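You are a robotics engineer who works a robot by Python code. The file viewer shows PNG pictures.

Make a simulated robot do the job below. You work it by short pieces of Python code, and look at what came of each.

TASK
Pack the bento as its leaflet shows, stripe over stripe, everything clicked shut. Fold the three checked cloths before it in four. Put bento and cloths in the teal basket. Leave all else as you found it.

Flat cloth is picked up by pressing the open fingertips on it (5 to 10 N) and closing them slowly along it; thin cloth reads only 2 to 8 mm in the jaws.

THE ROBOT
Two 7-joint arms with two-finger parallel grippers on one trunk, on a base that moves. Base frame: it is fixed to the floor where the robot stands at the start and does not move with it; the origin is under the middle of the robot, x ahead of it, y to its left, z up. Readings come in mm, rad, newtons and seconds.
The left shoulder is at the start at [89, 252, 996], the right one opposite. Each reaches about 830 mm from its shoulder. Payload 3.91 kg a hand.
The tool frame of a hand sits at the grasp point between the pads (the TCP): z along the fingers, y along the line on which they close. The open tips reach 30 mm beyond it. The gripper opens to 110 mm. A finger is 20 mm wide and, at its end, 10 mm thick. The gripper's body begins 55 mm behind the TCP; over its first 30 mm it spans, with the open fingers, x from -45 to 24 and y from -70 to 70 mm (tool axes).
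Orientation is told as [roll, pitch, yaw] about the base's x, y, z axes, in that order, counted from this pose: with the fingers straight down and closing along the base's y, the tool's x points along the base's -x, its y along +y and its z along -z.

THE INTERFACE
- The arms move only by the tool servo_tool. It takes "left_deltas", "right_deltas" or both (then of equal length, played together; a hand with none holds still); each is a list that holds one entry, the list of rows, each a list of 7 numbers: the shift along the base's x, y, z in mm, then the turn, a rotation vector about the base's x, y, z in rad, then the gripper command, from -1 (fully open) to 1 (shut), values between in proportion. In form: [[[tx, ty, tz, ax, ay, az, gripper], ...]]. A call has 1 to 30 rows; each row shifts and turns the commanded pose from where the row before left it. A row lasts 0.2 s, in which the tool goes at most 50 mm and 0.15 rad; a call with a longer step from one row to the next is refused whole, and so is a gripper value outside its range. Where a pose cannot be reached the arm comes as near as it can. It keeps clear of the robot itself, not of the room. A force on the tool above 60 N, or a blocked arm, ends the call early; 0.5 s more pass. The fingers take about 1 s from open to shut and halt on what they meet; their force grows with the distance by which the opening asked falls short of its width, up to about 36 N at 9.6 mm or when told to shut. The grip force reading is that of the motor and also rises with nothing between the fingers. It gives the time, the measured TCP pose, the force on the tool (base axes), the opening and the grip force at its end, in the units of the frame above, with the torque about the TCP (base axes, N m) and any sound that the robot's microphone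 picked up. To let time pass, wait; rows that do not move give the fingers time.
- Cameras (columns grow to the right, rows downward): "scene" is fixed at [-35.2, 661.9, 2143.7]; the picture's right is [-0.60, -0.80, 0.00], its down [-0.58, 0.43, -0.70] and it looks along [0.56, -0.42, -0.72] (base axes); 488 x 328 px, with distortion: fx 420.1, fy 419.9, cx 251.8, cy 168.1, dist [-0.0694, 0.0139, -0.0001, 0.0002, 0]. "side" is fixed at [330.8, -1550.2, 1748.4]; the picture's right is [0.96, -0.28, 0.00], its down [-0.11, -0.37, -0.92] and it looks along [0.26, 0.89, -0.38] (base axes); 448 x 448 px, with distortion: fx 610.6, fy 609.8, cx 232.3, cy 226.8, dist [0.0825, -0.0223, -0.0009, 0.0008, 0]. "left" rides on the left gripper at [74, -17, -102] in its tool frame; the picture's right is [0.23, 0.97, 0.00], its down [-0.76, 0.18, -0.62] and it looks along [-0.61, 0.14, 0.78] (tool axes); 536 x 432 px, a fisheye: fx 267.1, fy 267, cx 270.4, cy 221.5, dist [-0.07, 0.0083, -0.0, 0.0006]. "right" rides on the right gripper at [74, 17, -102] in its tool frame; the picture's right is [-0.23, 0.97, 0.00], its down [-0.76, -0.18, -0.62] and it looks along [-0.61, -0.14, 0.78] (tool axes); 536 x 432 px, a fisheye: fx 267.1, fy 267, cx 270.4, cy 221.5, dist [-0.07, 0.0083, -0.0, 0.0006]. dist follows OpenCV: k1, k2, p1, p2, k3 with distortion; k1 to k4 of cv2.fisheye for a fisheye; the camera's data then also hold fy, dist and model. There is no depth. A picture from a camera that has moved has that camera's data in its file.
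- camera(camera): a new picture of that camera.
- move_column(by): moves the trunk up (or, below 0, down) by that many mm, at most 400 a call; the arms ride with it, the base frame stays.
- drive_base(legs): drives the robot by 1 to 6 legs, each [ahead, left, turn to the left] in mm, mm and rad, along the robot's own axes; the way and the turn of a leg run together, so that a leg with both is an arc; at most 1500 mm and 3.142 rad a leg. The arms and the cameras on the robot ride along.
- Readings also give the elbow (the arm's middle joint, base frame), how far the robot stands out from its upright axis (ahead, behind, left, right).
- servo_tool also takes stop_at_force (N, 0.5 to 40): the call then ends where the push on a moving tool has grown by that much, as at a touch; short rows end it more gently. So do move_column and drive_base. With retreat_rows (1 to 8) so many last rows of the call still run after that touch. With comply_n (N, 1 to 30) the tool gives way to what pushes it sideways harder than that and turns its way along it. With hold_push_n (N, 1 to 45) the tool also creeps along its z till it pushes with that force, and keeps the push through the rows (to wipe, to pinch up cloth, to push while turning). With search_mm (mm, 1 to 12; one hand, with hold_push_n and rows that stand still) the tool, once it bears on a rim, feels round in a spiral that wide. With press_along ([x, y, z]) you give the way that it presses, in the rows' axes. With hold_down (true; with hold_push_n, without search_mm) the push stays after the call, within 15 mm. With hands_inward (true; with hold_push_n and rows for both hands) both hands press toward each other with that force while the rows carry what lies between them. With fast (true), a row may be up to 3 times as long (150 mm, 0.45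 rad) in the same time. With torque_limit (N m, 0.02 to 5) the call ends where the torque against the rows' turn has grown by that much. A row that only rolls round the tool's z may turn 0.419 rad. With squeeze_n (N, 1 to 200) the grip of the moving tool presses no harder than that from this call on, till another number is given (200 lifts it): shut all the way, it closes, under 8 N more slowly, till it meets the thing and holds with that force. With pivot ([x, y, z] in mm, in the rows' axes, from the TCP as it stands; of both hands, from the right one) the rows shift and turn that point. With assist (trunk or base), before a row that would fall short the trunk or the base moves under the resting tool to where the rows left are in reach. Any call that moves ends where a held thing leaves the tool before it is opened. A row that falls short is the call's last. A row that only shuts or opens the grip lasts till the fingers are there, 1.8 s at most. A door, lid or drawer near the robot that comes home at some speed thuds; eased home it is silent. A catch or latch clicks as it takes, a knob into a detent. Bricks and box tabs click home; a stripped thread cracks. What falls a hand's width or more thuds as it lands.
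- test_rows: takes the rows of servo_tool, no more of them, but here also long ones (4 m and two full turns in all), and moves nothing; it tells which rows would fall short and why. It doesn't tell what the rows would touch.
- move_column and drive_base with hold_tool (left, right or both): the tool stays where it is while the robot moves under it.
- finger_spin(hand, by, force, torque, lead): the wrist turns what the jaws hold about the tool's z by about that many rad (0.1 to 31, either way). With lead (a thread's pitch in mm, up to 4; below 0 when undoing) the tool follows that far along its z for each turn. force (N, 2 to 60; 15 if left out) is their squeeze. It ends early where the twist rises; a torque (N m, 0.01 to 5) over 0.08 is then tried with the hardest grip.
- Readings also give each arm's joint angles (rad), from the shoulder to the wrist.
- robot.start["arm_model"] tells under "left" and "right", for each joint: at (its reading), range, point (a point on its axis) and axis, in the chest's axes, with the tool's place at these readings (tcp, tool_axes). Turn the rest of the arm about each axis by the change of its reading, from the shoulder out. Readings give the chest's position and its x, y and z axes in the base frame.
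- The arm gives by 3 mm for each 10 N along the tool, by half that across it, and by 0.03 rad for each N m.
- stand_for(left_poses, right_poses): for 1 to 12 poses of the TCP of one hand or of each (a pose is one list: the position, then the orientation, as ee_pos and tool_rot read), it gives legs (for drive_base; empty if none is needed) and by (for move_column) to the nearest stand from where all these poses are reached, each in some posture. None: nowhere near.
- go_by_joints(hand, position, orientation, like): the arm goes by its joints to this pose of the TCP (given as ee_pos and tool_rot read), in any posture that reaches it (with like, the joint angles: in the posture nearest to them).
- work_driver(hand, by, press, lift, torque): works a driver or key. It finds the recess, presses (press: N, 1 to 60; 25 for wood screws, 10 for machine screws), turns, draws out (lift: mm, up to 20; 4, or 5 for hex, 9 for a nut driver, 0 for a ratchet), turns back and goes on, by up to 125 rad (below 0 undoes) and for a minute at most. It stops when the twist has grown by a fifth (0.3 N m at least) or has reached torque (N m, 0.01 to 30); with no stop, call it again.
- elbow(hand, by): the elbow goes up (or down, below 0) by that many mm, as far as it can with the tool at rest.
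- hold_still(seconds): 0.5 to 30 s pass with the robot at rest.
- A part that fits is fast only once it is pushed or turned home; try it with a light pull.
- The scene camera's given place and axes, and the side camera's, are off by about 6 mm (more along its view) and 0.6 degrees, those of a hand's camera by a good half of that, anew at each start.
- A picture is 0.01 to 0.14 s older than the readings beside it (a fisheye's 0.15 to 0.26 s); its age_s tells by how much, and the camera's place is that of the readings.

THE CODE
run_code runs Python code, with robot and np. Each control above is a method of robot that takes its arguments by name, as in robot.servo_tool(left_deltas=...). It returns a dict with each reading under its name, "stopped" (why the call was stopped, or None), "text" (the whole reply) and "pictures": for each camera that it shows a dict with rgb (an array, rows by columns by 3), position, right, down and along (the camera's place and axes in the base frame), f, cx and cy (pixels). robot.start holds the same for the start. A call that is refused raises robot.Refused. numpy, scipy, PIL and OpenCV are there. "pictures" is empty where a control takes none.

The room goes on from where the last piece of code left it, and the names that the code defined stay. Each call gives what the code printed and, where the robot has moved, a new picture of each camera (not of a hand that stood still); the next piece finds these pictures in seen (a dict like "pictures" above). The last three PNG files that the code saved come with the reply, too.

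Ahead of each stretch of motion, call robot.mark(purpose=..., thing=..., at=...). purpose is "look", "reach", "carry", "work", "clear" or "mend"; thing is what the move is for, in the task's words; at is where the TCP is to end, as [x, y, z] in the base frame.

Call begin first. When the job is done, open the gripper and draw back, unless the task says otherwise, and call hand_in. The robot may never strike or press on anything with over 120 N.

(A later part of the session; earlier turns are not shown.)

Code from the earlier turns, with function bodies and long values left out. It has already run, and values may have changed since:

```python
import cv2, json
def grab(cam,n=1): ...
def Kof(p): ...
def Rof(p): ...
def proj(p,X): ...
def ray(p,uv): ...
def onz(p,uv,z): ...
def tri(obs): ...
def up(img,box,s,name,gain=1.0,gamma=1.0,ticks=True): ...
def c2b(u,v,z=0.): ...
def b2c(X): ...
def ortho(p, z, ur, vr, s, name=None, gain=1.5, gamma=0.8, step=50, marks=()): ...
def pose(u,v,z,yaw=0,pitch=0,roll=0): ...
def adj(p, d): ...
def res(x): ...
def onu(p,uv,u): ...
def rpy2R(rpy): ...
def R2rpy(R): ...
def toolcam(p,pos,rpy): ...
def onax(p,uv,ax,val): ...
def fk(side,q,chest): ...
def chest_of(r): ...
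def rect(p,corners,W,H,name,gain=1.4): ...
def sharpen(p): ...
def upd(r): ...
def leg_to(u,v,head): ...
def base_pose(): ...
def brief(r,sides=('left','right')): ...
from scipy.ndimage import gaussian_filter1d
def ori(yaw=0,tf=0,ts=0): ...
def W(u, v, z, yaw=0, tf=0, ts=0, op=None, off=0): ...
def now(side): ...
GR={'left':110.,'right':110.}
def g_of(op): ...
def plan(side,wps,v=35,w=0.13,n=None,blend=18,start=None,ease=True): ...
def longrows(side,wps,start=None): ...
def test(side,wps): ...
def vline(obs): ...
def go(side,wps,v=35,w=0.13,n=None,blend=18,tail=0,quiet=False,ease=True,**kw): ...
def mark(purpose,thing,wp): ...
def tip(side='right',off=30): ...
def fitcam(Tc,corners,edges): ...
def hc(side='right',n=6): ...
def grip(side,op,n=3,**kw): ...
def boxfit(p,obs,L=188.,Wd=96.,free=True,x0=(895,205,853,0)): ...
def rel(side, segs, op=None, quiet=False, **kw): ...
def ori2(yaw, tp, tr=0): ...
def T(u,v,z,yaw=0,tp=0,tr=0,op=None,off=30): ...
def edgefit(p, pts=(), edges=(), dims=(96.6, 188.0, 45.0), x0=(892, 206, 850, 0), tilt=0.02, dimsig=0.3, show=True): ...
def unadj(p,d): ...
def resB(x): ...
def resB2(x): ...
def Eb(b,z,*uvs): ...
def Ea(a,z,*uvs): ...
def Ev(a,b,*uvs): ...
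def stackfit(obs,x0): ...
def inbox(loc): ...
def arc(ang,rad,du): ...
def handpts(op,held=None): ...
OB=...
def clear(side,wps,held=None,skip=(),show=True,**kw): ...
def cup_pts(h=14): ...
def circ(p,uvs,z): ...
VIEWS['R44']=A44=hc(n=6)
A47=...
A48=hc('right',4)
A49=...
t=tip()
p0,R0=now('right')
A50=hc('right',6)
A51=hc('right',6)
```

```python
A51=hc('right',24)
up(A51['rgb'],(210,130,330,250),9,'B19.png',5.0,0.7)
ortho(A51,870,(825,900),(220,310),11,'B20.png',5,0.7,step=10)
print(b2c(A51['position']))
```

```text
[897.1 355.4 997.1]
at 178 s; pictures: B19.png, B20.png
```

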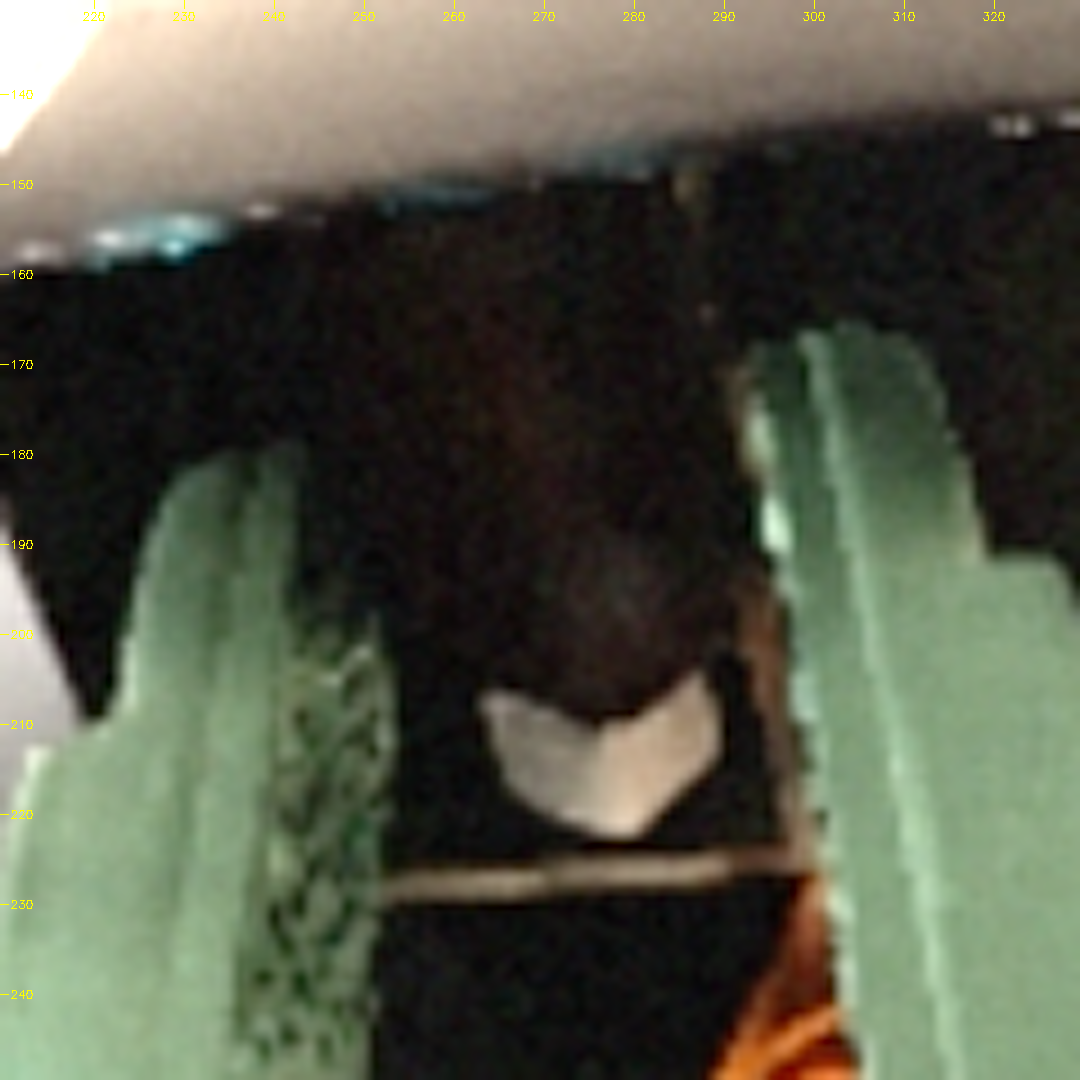

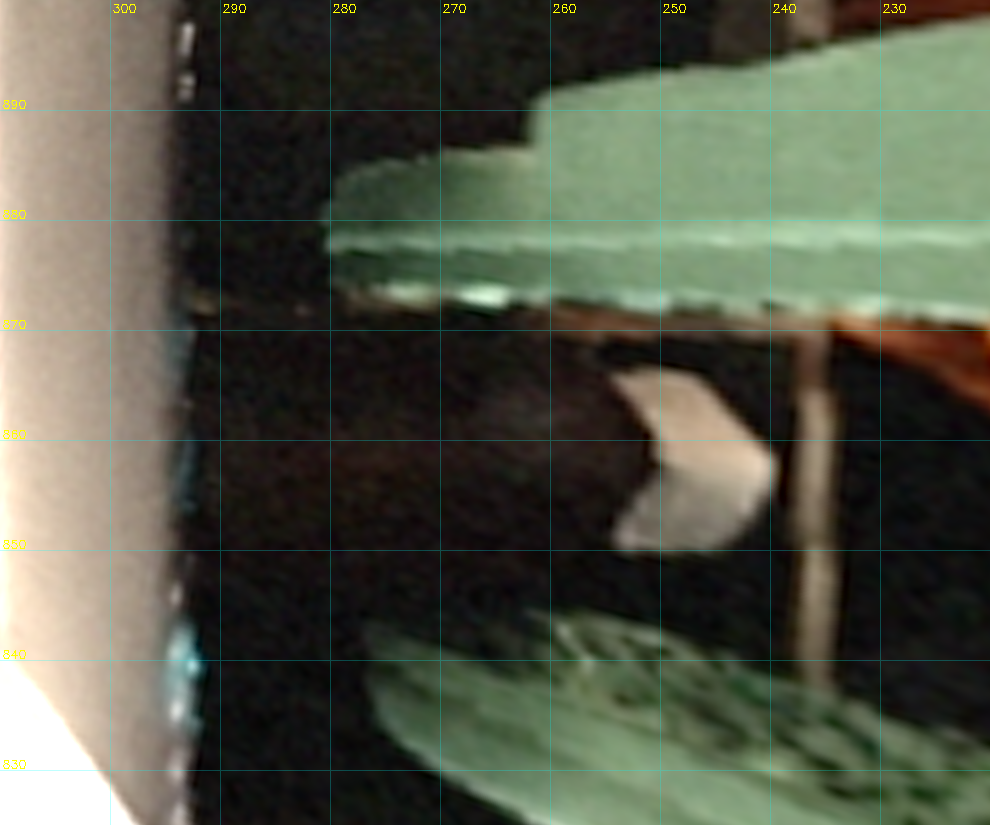

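```python
mark('mend','soy bottle',T(857.5,273,871,-90,3,-9))
rel('right',[(0.5,0,7,1)],quiet=True)
rel('right',[(-1.5,0.5,1.5,1),(-1.5,0,0,1),(0,0,0,1)],op=1)
r=rel('right',[(0,0,-5,2),(0,0,-9,5)],stop_at_force=4)
A52=hc('right',24)
up(A52['rgb'],(210,130,330,250),9,'B21.png',5.0,0.7)
```

```text
t 179.2 stopped: None
  right uvz [862.8 274.2 912.6] rpy_c [ -9.   -2.6 -89.8] F_uvz [ 0.1  0.2 -0.2] T [-0.02, 0.01, 0.02] open 12.2 gf 0.1 q [2.39, 0.06, -1.62, 0.68, 1.8, -1.84, 2.33] elb [ 648.9   98.3 1056.9]
  | right joints allow a turn about the tool's z of: [0.698, -5.236] | stops so far: 1
  tip [858.1 272.9 883. ]
t 180.6 stopped: stopped in row 4 (right hand): the force on the tool changed by as much as was asked; the commanded pose now lies on the row's line, as far along as the tool got
  right uvz [862.5 274.5 910.9] rpy_c [ -9.   -2.6 -89.8] F_uvz [0.3 0.4 0.3] T [0.01, 0.02, 0.0] open 0.0 gf 28.2 q [2.39, 0.06, -1.62, 0.68, 1.79, -1.84, 2.34] elb [ 649.8   97.2 1056.1]
  | right joints allow a turn about the tool's z of: [0.698, -5.236] | stops so far: 1 | stopped in row 4 (right hand): the force on the tool changed by as much as was asked; the commanded pose now lies on the row's line, as far along as the tool got
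  tip [857.9 273.1 881.3]
at 181 s; pictures: scene, right, side, B21.png
```

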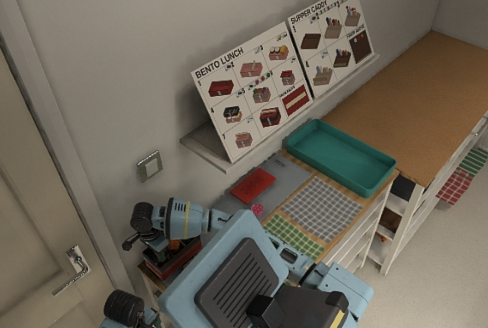

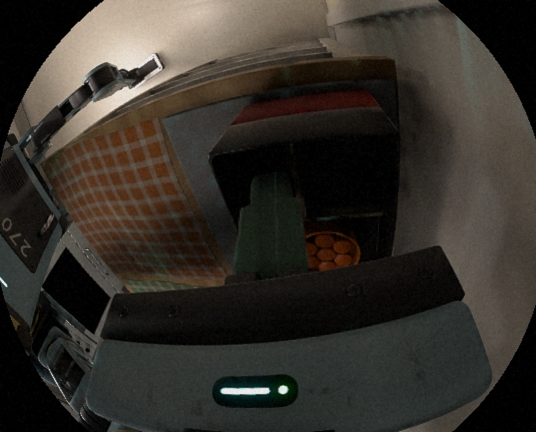

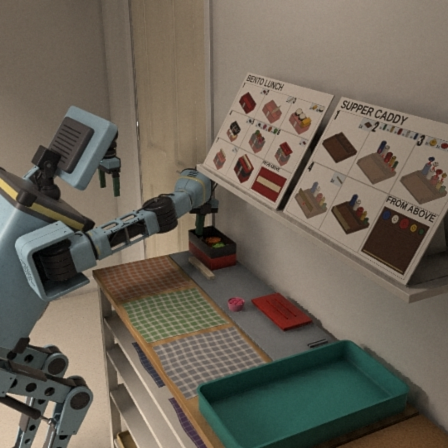

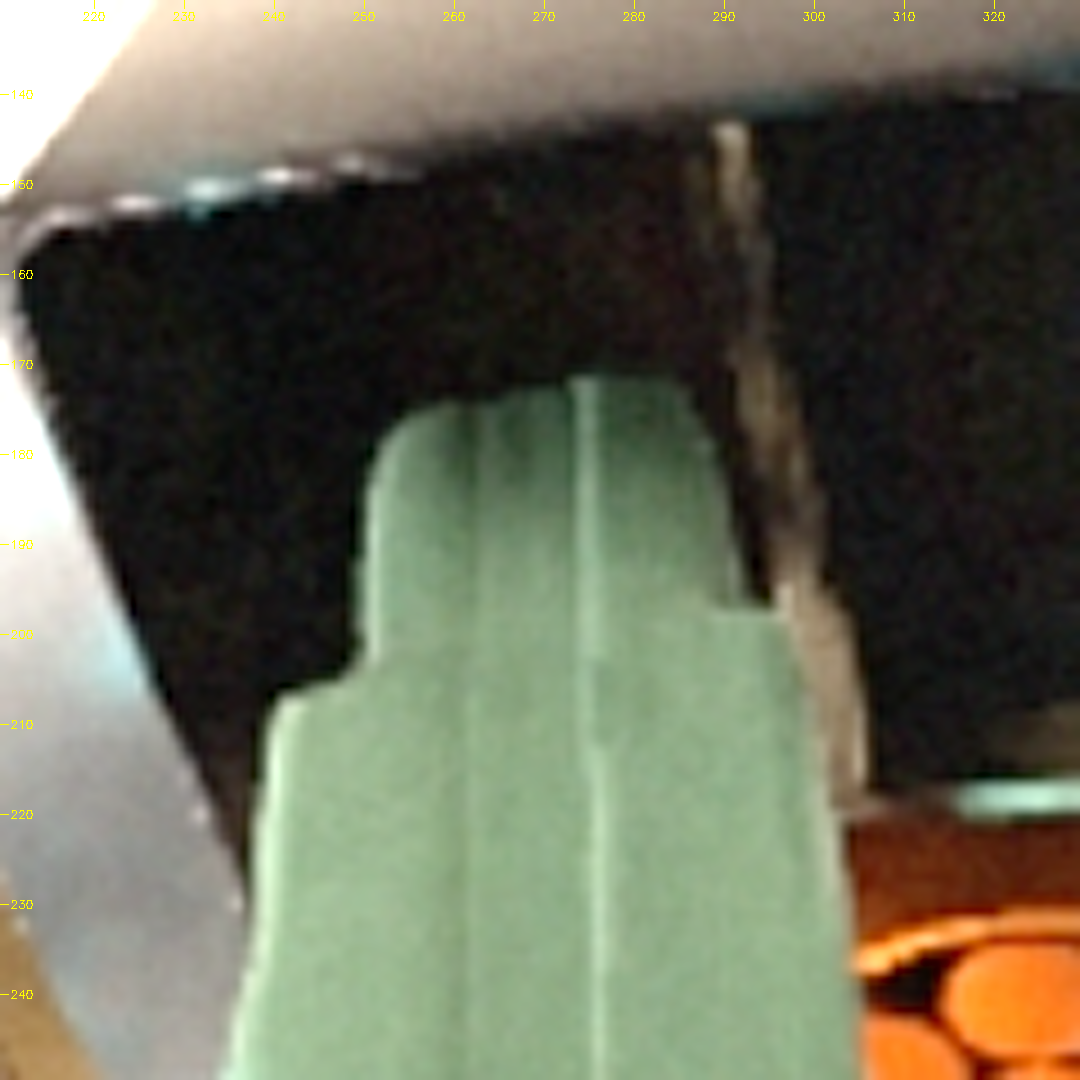

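```python
r=rel('right',[(0,0,0,2),(-2.5,5,0,6),(0,0,0,2)],op=0,hold_push_n=4,press_along=[0,0,-1])
A53=hc('right',16)
up(A53['rgb'],(210,130,330,250),9,'B22.png',5.0,0.7)
```

```text
t 182.7 stopped: None
  right uvz [860.2 277.7 910.4] rpy_c [ -8.8  -2.7 -89.7] F_uvz [ 1.6 -2.2  3.9] T [0.01, -0.04, 0.0] open 0.0 gf 28.0 q [2.39, 0.06, -1.61, 0.7, 1.79, -1.84, 2.35] elb [ 649.8   97.2 1056.1]
  | right joints allow a turn about the tool's z of: [0.698, -5.236] | stops so far: 1
  tip [855.6 276.3 880.8]
at 183 s; pictures: scene, side, B22.png
```

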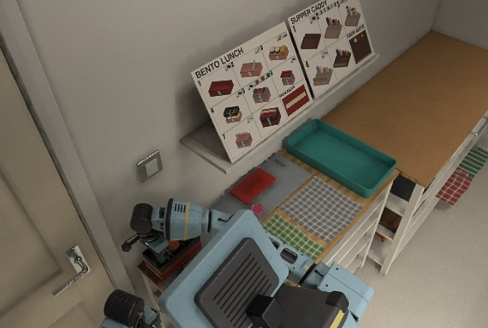

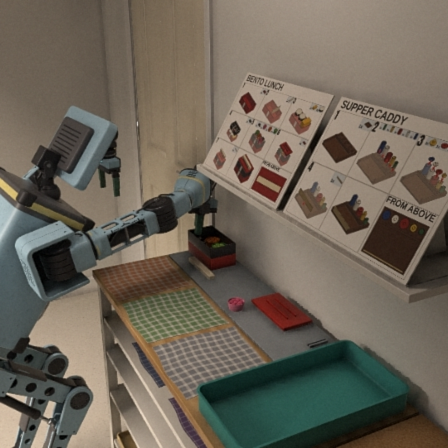

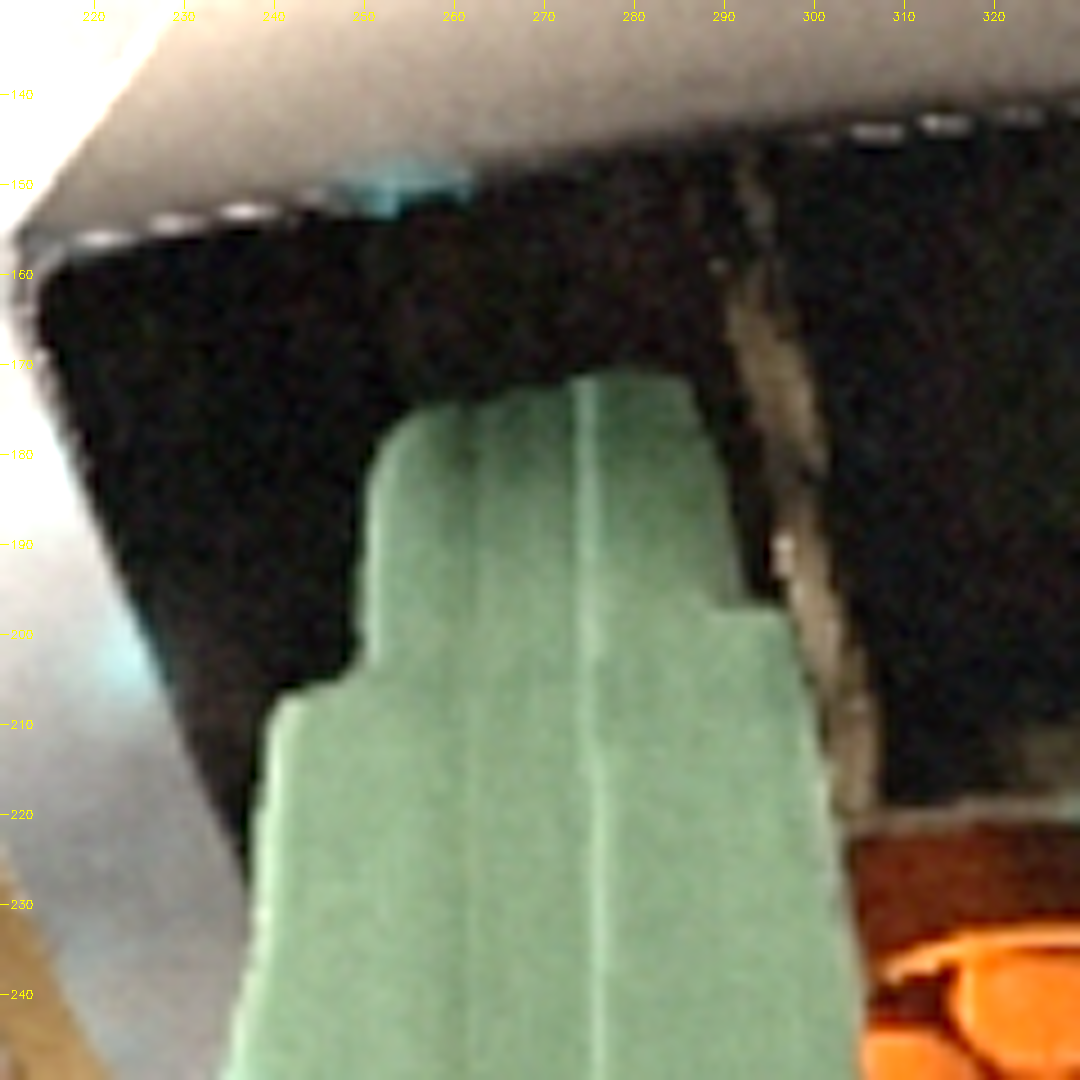

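```python
print(tip(), GR)
mark('look','soy bottle',T(858,272,906,-90,3,-9))
rel('right',[(0.5,0,4,1),(1.5,-2,12,1)],op=0,quiet=True)
r=rel('right',[(0,-2,9,1),(0,0,0,2)],op=40)
A54=hc('right',24)
up(A54['rgb'],(210,100,330,220),9,'B23.png',4.0,0.7)
ortho(A54,870,(825,900),(220,310),11,'B24.png',4,0.7,step=10)
print(b2c(A54['position']))
```

```text
[855.6 276.3 880.8] {'left': 110.0, 'right': 0}
t 184.3 stopped: None
  right uvz [862.3 274.6 934.1] rpy_c [ -9.   -2.6 -89.7] F_uvz [-0.1  0.3 -0.2] T [-0.05, 0.01, 0.01] open 40.0 gf 0.0 q [2.42, 0.04, -1.6, 0.63, 1.79, -1.88, 2.31] elb [ 646.2  103.9 1066.9]
  | right joints allow a turn about the tool's z of: [0.698, -5.236] | stops so far: 1
  tip [857.6 273.2 904.5]
[ 894.   356.4 1026.4]
at 184 s; pictures: scene, right, side, B23.png, B24.png
```

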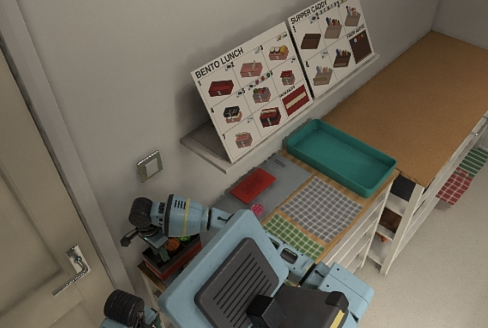

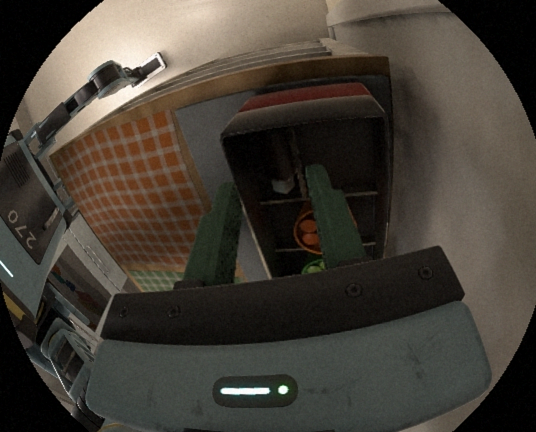

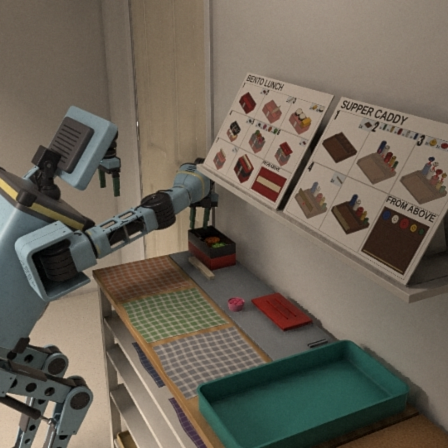

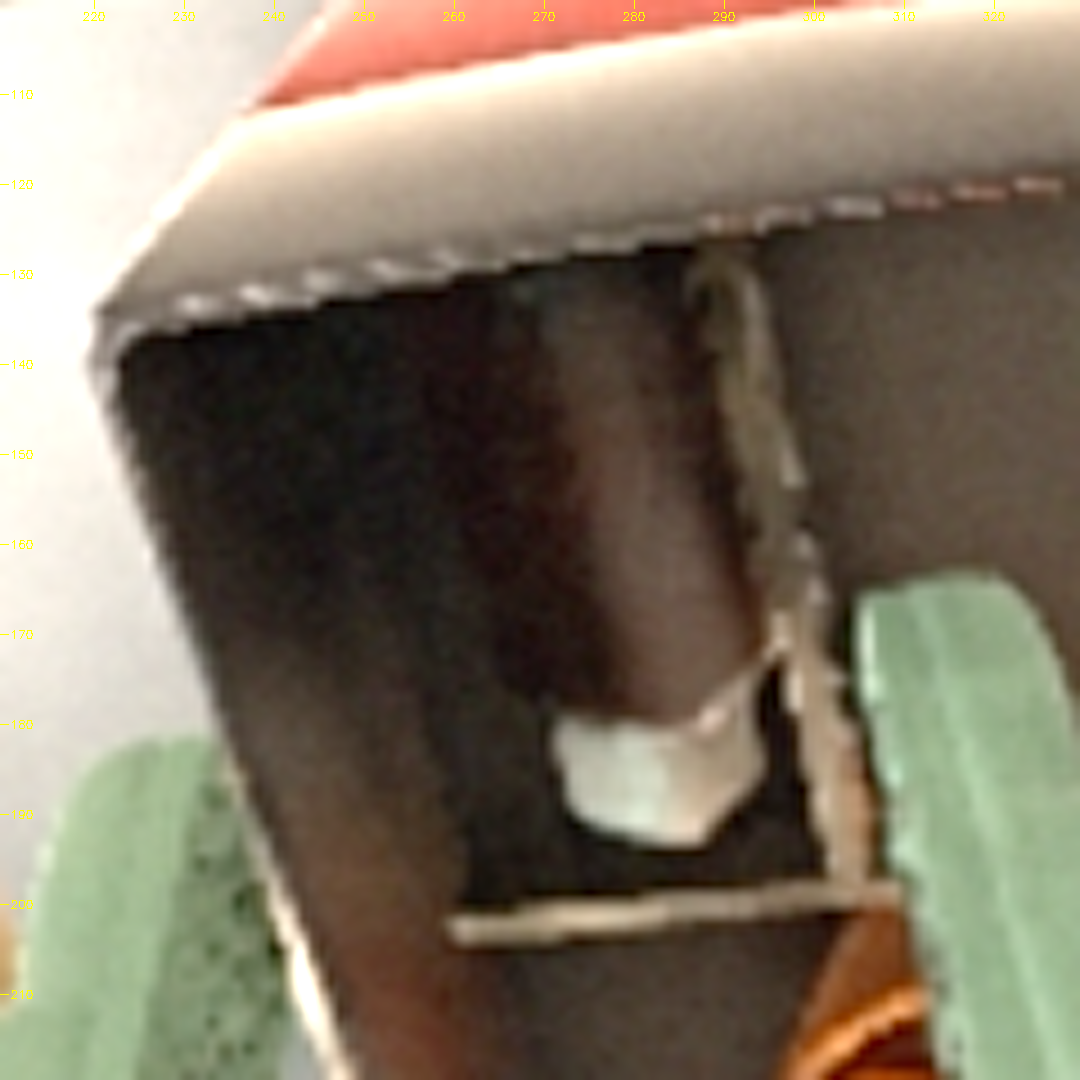

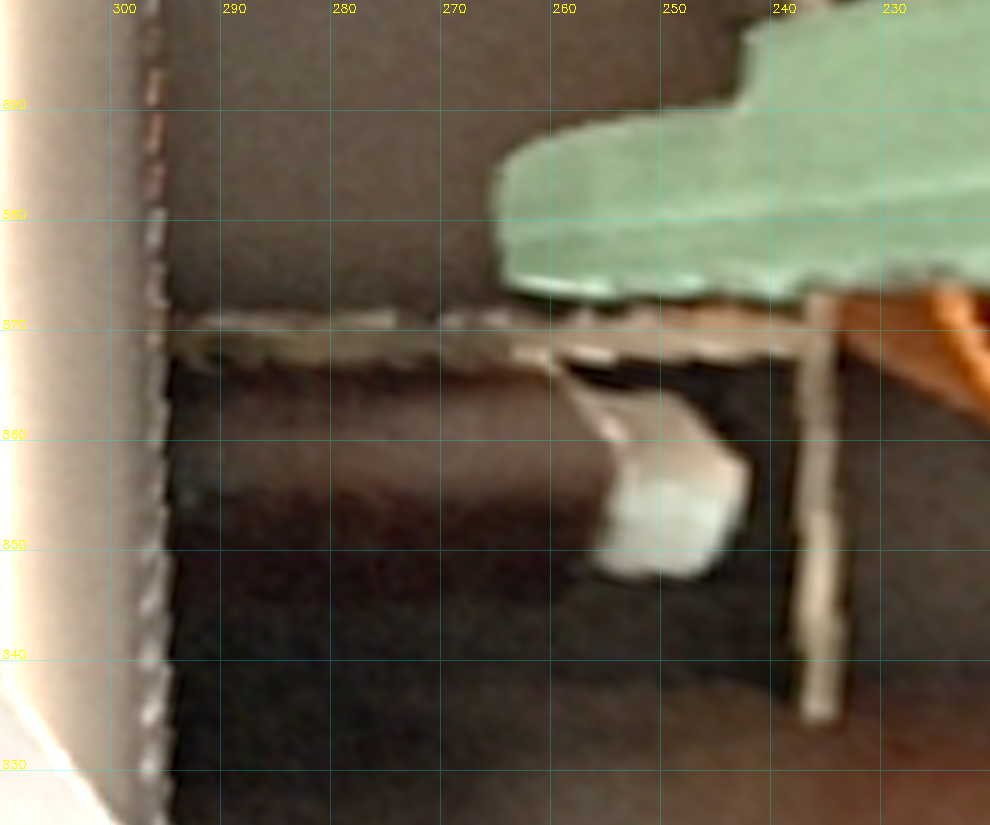

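```python
mark('mend','soy bottle',T(834,276,872,-90,2,0))
go('right',[T(846,275,902,-90,2,-2,op=56),T(842.5,276,890,-90,2,0,op=56)],v=15,blend=6,tail=1)
A55=hc('right',12)
print(tip(), b2c(A55['position']))
ortho(A55,870,(800,900),(220,310),10,'B25.png',4,0.7,step=10)
p0,R0=now('right')
for y in (-28,28):
    X=p0+R0@np.array([10,y,30]); print(y,b2c(X),proj(A55,[X]))
```

```text
t 185.6 stopped: None
  right uvz [842.9 277.5 919.3] rpy_c [ -0.1  -2.3 -90.1] F_uvz [-0.4  0.3 -0.5] T [-0.04, -0.03, 0.0] open 55.9 gf 0.1 q [2.42, 0.22, -1.59, 1.07, 1.73, -1.73, 2.56] elb [ 650.8   46.9 1066.2]
  | right joints allow a turn about the tool's z of: [0.349, -5.585] | stops so far: 1
[842.8 276.3 889.3] [ 859.8  358.7 1016.2]
-28 [814.8 286.4 889. ] [[219.9 181.6]]
28 [870.8 286.3 888.9] [[317.7 161.8]]
at 186 s; pictures: scene, right, side, B25.png
```

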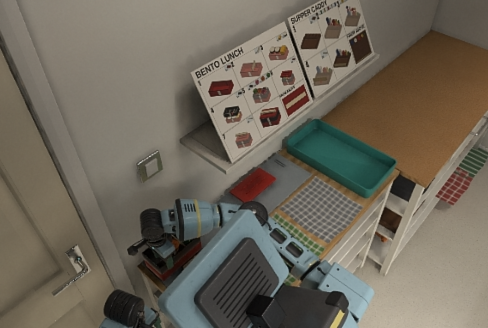

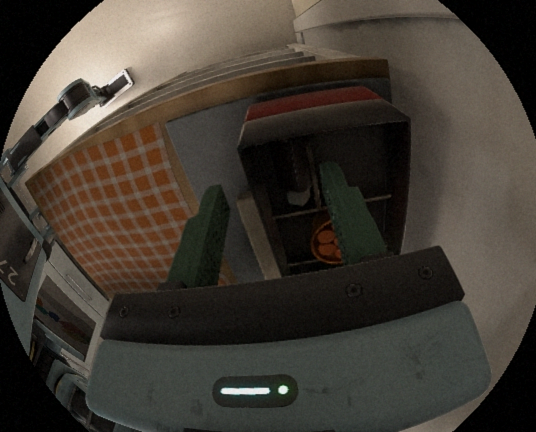

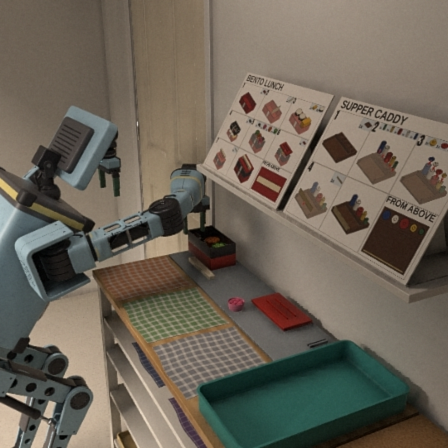

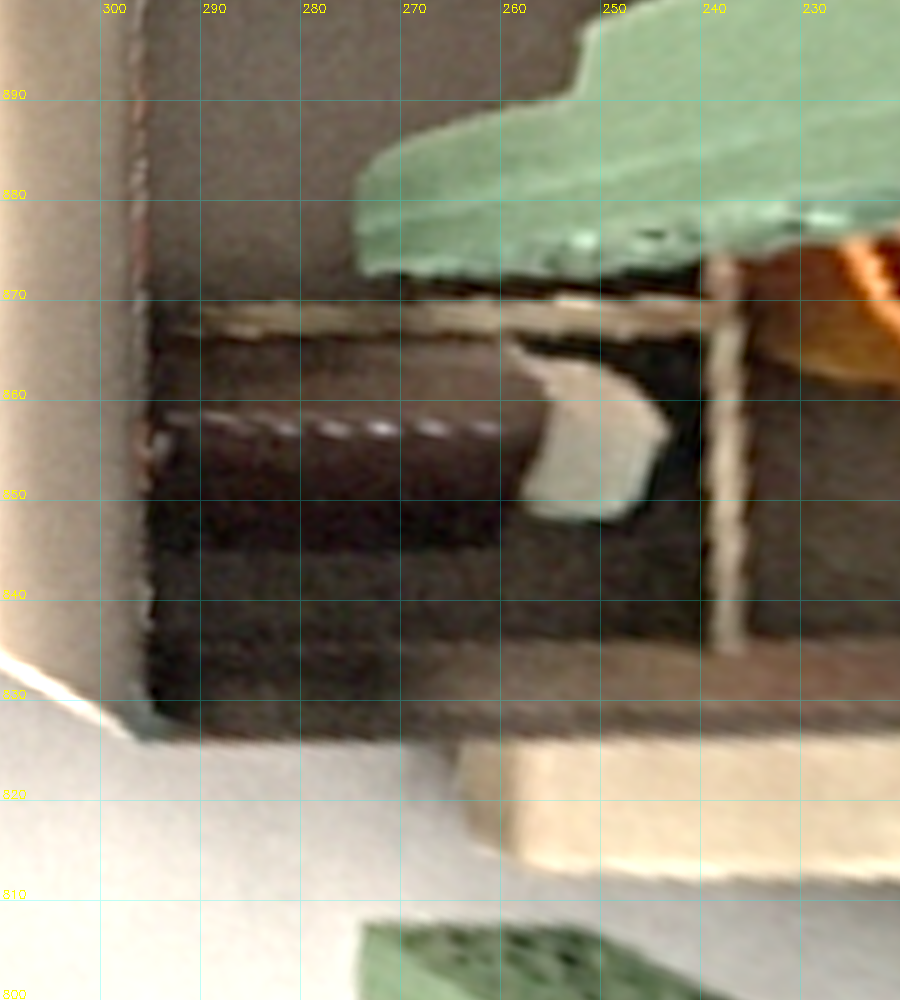

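```python
r=rel('right',[(1.2,0,-8,1),(0,0,-6,1),(0,0,-3,1)],quiet=True); print(tip())
r=rel('right',[(-11,0,0,7),(0,0,0,1)],stop_at_force=3)
A56=hc('right',16)
ortho(A56,870,(800,900),(220,310),10,'B26.png',4,0.7,step=10)
```

```text
[843.4 276.3 872.5]
t 188.4 stopped: None
  right uvz [833.4 277.9 903.1] rpy_c [ -0.1  -2.2 -90.1] F_uvz [ 0.5 -0.3  0.1] T [0.04, 0.04, 0.0] open 55.9 gf 0.1 q [2.4, 0.24, -1.61, 1.15, 1.73, -1.7, 2.61] elb [ 652.2   37.2 1060.1]
  | right joints allow a turn about the tool's z of: [0.349, -5.585] | stops so far: 1
  tip [833.4 276.7 873.1]
at 188 s; pictures: scene, right, side, B26.png
```

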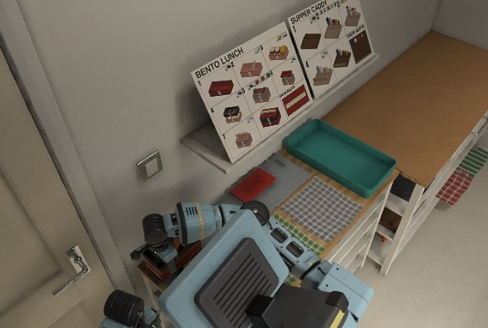

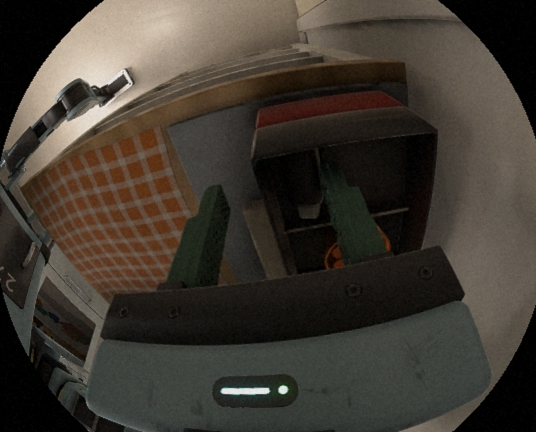

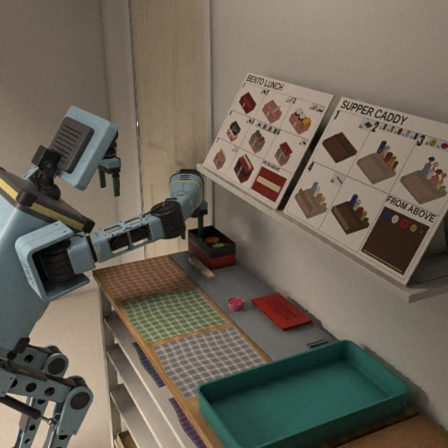

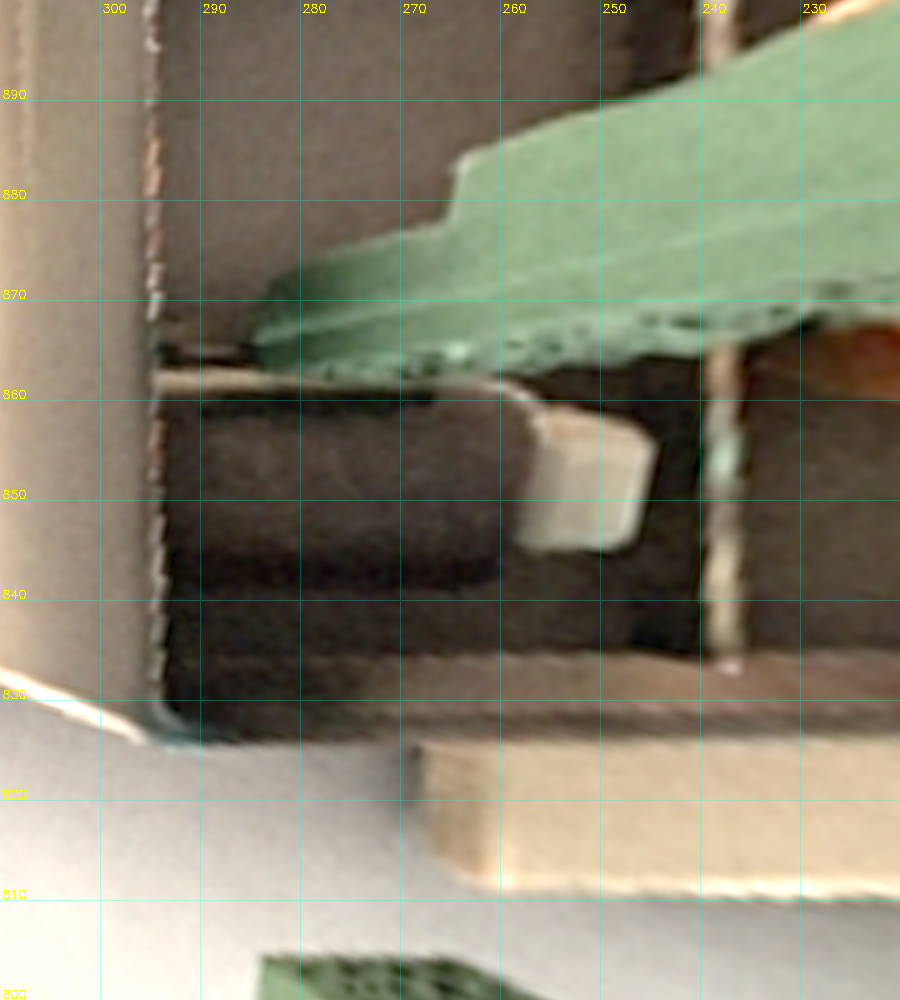

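```python
r=rel('right',[(-3,0,0,2)],stop_at_force=3,quiet=True); print(r['stopped'],tip())
r=rel('right',[(3.5,0,0.5,1),(2,0,8,1),(2,-2,22,1),(0,0,0,1)])
A57=hc('right',16)
ortho(A57,870,(800,900),(220,310),10,'B27.png',4,0.7,step=10)
```

```text
None [829.6 276.8 872.6]
t 190.3 stopped: None
  right uvz [836.8 275.8 933.3] rpy_c [ -0.2  -2.2 -90.1] F_uvz [-0.1  0.  -0.1] T [-0.03, -0.01, -0.01] open 55.9 gf 0.1 q [2.44, 0.22, -1.58, 1.09, 1.74, -1.75, 2.57] elb [ 650.1   43.1 1073.2]
  | right joints allow a turn about the tool's z of: [0.349, -5.585] | stops so far: 1
  tip [836.7 274.6 903.3]
at 190 s; pictures: scene, right, side, B27.png
```

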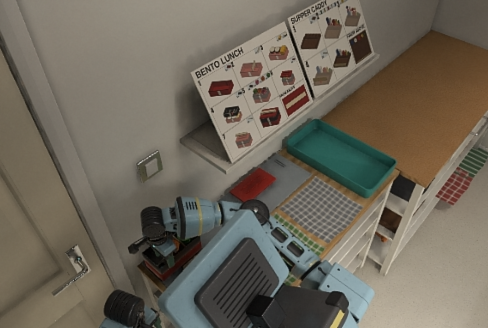

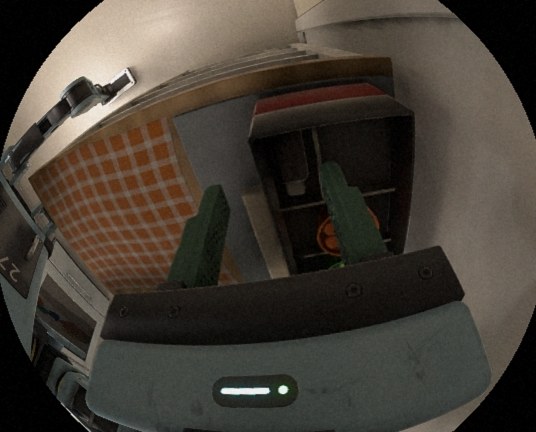

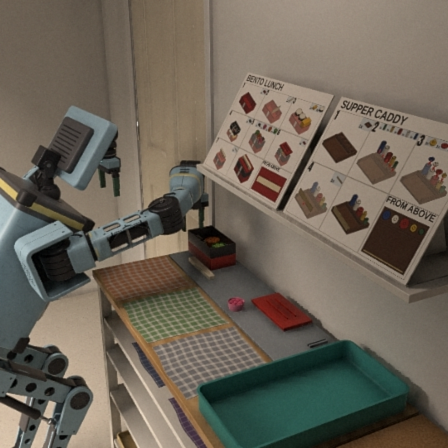

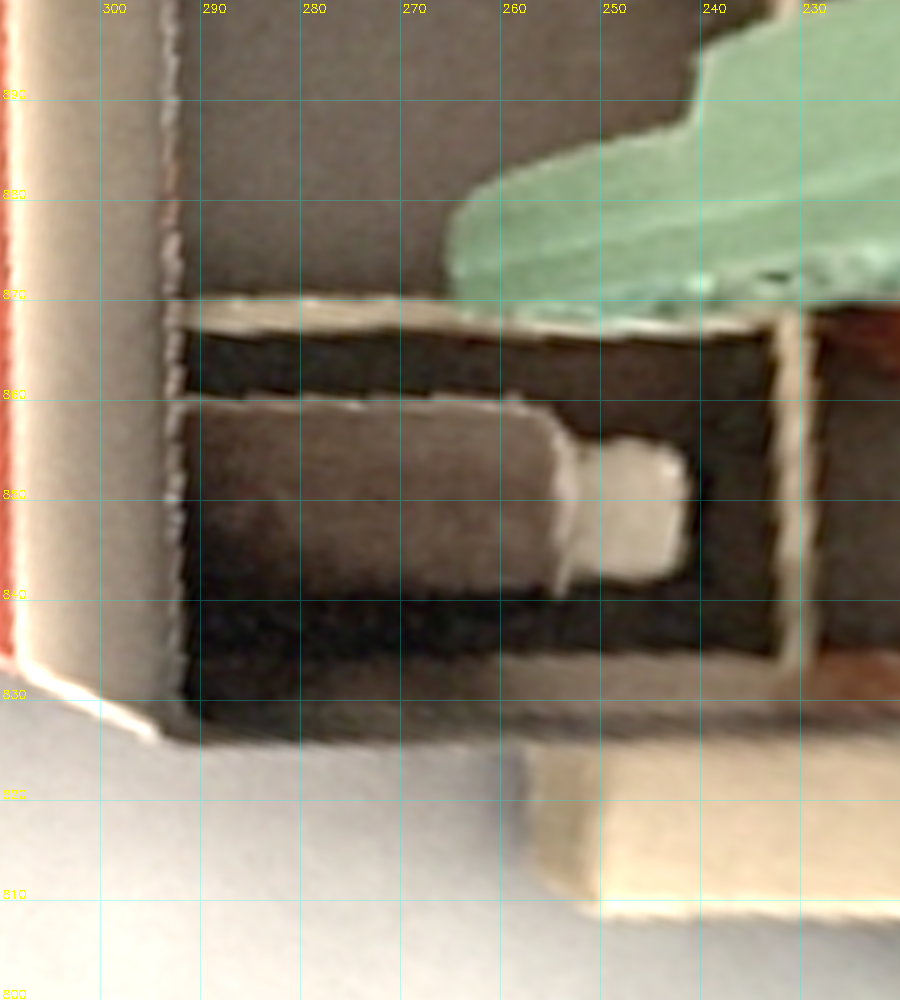

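```python
def ringfit(p,c0,z,r0=25,col=None,rr=(19,31)):
    # outer edge of a coloured rim in a plane at height z
    pts=[]
    for a in np.linspace(0,2*np.pi,36,endpoint=False):
        rs=np.arange(rr[0],rr[1],0.1); X=np.array([c2b(c0[0]+r*np.cos(a),c0[1]+r*np.sin(a),z) for r in rs])
        uv=proj(p,X).astype(np.float32); c=cv2.remap(np.asarray(p['rgb'],np.float32),uv[None,:,0],uv[None,:,1],cv2.INTER_LINEAR)[0]
        s=c[:,0]-c[:,1]; d=np.gradient(gaussian_filter1d(s,4)); pts.append(uv[np.argmin(d)])
    return np.array(pts)
pts=ringfit(A47,(792,-147),834)
for z in (830,832,834,836): print('A47',z,circ(A47,pts,z))
pts2=ringfit(A48,(792,-147),834)
for z in (830,832,834,836): print('A48',z,circ(A48,pts2,z))
q=proj(A44,[c2b(u,v,815) for u,v in [(818,-168),(812,-187),(792,-198.5),(772,-188),(763.5,-167),(772,-148),(792,-141),(810,-148)]])
for z in (830,832,834,836): print('A44',z,circ(A44,q,z))
wps=[T(835,200,915,-80,4,0,op=58),T(815,60,905,-35,7,op=64),T(795,-100,870,20,10,op=70),T(792,-147,850,30,10,op=70)]
print(test('right',wps+[T(792,-147,826,30,10),T(800,-100,890,30,10),T(850,100,925,30,10),T(897,263,915,30,10),T(897,263,874,30,10)]))
clear('right',wps,v=40,w=0.14)
```

```text
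A47 830 (array([ 793. , -150.1]), np.float64(24.680348891125565))
A47 832 (array([ 793.2, -149.9]), np.float64(24.331312055583503))
A47 834 (array([ 793.4, -149.7]), np.float64(23.982275220034193))
A47 836 (array([ 793.6, -149.5]), np.float64(23.63323838447731))
A48 830 (array([ 792.7, -149.6]), np.float64(25.120401168784994))
A48 832 (array([ 793. , -149.4]), np.float64(24.758411866407073))
A48 834 (array([ 793.2, -149.3]), np.float64(24.39642256400558))
A48 836 (array([ 793.4, -149.2]), np.float64(24.03443326159398))
A44 830 (array([ 793. , -148.2]), np.float64(24.99992027038335))
A44 832 (array([ 793.3, -145.4]), np.float64(24.61000357849736))
A44 834 (array([ 793.5, -142.6]), np.float64(24.220086886641244))
A44 836 (array([ 793.8, -139.8]), np.float64(23.830170194750526))
every row is in reach
clearance {'bento': 10.4, 'pink': 13.3}
at 190 s; pictures: scene, side
```

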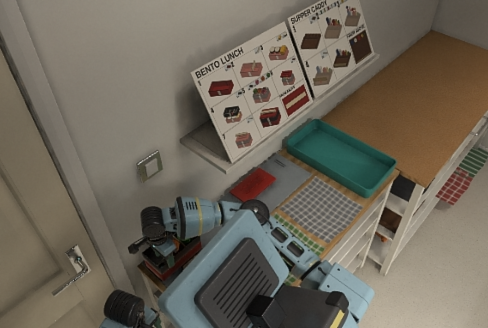

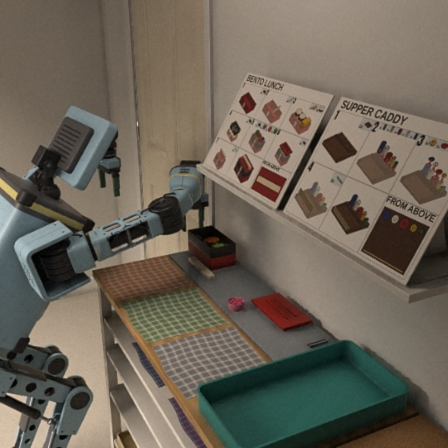

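```python
wps=[T(835,200,918,-80,3,0,op=58),T(815,60,905,-35,5,op=64),T(795,-100,868,20,7,op=68),T(793,-149,846,30,7,op=68)]
print(test('right',wps+[T(793,-149,824,30,7),T(800,-100,890,30,7),T(850,100,925,30,7),T(897,263,915,30,7),T(897,263,872,30,7)]))
if clear('right',wps,v=42,w=0.14)>5:
    mark('reach','pink cup',T(793,-149,824,30,7))
    go('right',wps,v=42,w=0.14,tail=2)
    A58=hc('right',6); print(tip())
    pts=ringfit(A58,(793,-149),830)
    for z in (828,830,832): print(z,circ(A58,pts,z))
    ortho(A58,830,(740,850),(-205,-95),8,'B28.png',1.3,0.8,step=10)
```

```text
every row is in reach
clearance {'bento': 10.9, 'pink': 9.8}
t 194.7 stopped: None
  right uvz [ 790.7 -151.1  875.3] rpy_c [ 0.2 -7.  29.9] F_uvz [ 1.7  1.9 -6.7] T [-0.18, 0.21, 0.0] open 68.1 gf 0.1 q [2.34, 1.3, -1.54, 1.56, 1.63, -1.61, -0.13] elb [ 478.4 -249.  1013.1]
  | right joints allow a turn about the tool's z of: [3.142, -2.793] | stops so far: 1
[ 793.8 -149.2  845.5]
828 (array([ 793.8, -147.1]), np.float64(25.28666596566865))
830 (array([ 792.5, -147.7]), np.float64(24.917904201223312))
832 (array([ 791.2, -148.2]), np.float64(24.549142436769568))
at 195 s; pictures: scene, right, side, B28.png
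```

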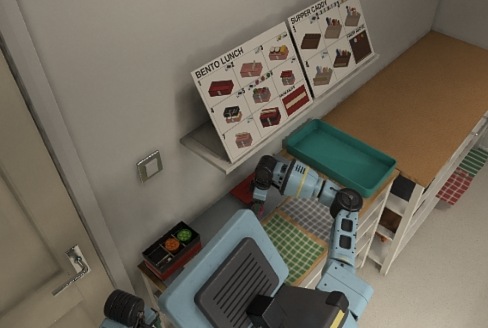

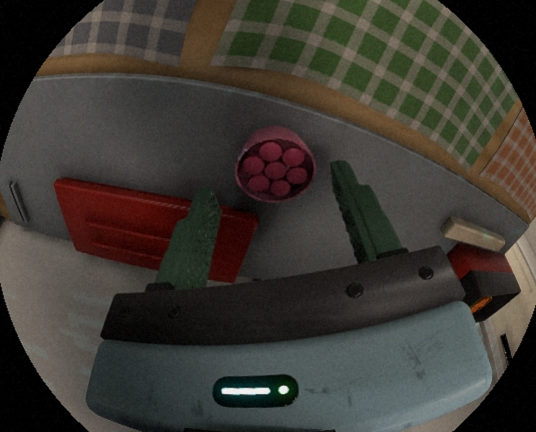

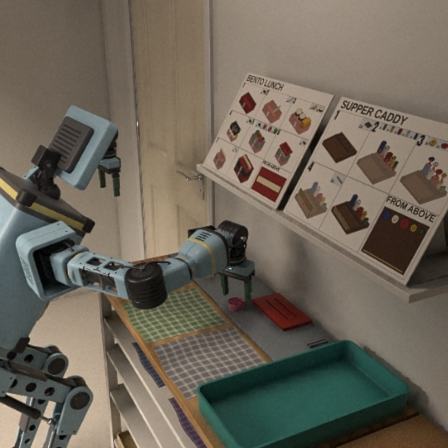

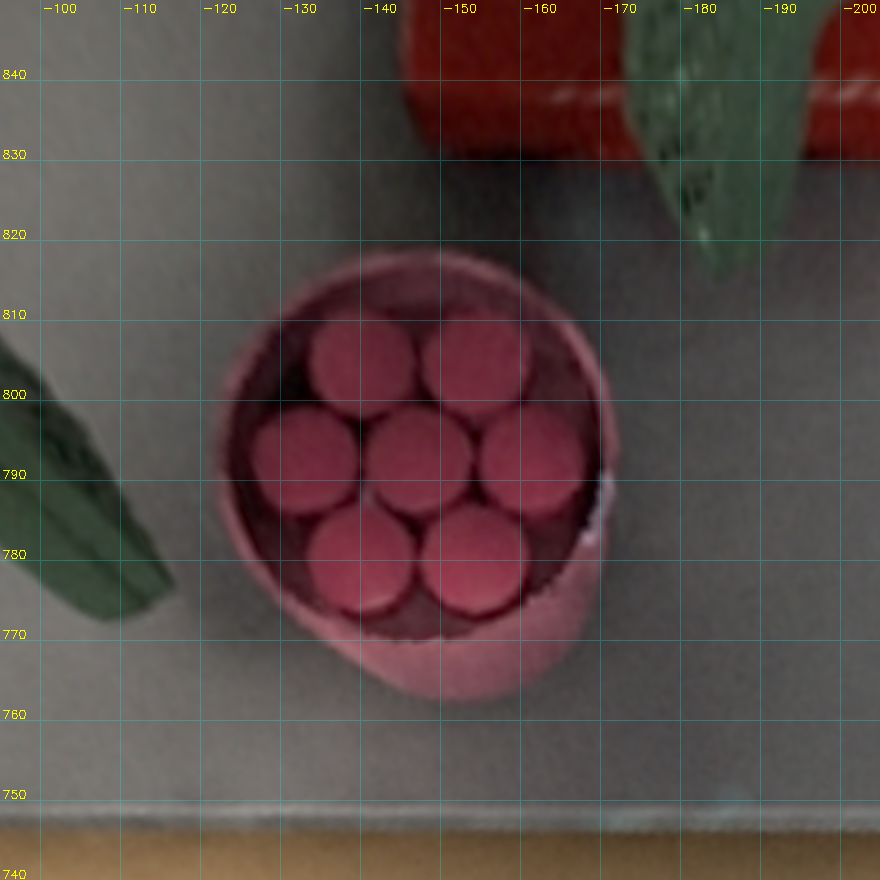

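```python
go('right',[T(793.8,-147.3,834,30,7,op=64),T(793.8,-147.2,823.5,30,7,op=62)],v=14,blend=4)
print(tip())
grip('right',0,n=1,squeeze_n=8)
mark('carry','pink cup',T(896,263,872,30,7))
r=rel('right',[(0,0,4,1),(0,2,16,1)])
if 46<r['right_opening']<53:
    OB.pop('pink',None)
    wps=[T(800,-110,885,30,7),T(835,40,924,30,7),T(885,200,924,30,7),T(895,262,915,30,7)]
    if clear('right',wps,held=(50,cup_pts(16)),v=38)>2:
        go('right',wps,v=38,tail=2)
        A59=hc('right',12); print(tip(),b2c(A59['position']))
        ortho(A59,870,(820,960),(180,330),6,'B29.png',2.5,0.7,step=10)
        up(A59['rgb'],(160,40,400,260),4.5,'B30.png',2.0,0.7)
```

```text
t 196.1 stopped: None
  right uvz [ 790.5 -149.2  853.4] rpy_c [ 0.2 -7.  29.9] F_uvz [ 1.6  1.8 -6.6] T [-0.16, 0.2, 0.01] open 61.9 gf 0.1 q [2.29, 1.31, -1.55, 1.58, 1.61, -1.56, -0.13] elb [ 476.9 -250.6 1007.2]
  | right joints allow a turn about the tool's z of: [3.142, -2.793] | stops so far: 1
[ 793.6 -147.3  823.6]
t 197.5 stopped: None
  right uvz [ 790.5 -149.3  853.5] rpy_c [ 0.2 -7.  29.9] F_uvz [ 1.5  1.8 -6.5] T [-0.17, 0.18, 0.0] open 49.9 gf 7.7 q [2.29, 1.31, -1.55, 1.58, 1.61, -1.56, -0.13] elb [ 476.9 -250.6 1007.2]
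  | right joints allow a turn about the tool's z of: [3.142, -2.793] | stops so far: 1
t 198.4 stopped: None
  right uvz [ 790.6 -147.   873.1] rpy_c [ 0.2 -7.  29.9] F_uvz [ 1.6  1.7 -7.4] T [-0.15, 0.17, -0.01] open 49.9 gf 7.6 q [2.32, 1.3, -1.52, 1.57, 1.62, -1.61, -0.12] elb [ 480.7 -248.6 1010.9]
  | right joints allow a turn about the tool's z of: [3.142, -2.793] | stops so far: 1
  tip [ 793.8 -145.1  843.3]
clearance {'wall': 17.3, 'shelf': 9.8, 'mat': 23.4, 'bento': 3.4}
t 201.9 stopped: None
  right uvz [892.  260.3 944.1] rpy_c [-0.1 -7.1 30.3] F_uvz [ 1.7  1.7 -7. ] T [-0.15, 0.2, 0.01] open 49.9 gf 7.8 q [2.42, 0.23, -1.54, 0.94, 1.66, -1.64, 0.32] elb [ 650.1   41.9 1071. ]
  | right joints allow a turn about the tool's z of: [2.618, -3.316] | stops so far: 1
[895.3 262.1 914.3] [ 806.2  229.1 1033.6]
at 202 s; pictures: scene, right, side, B29.png, B30.png
```

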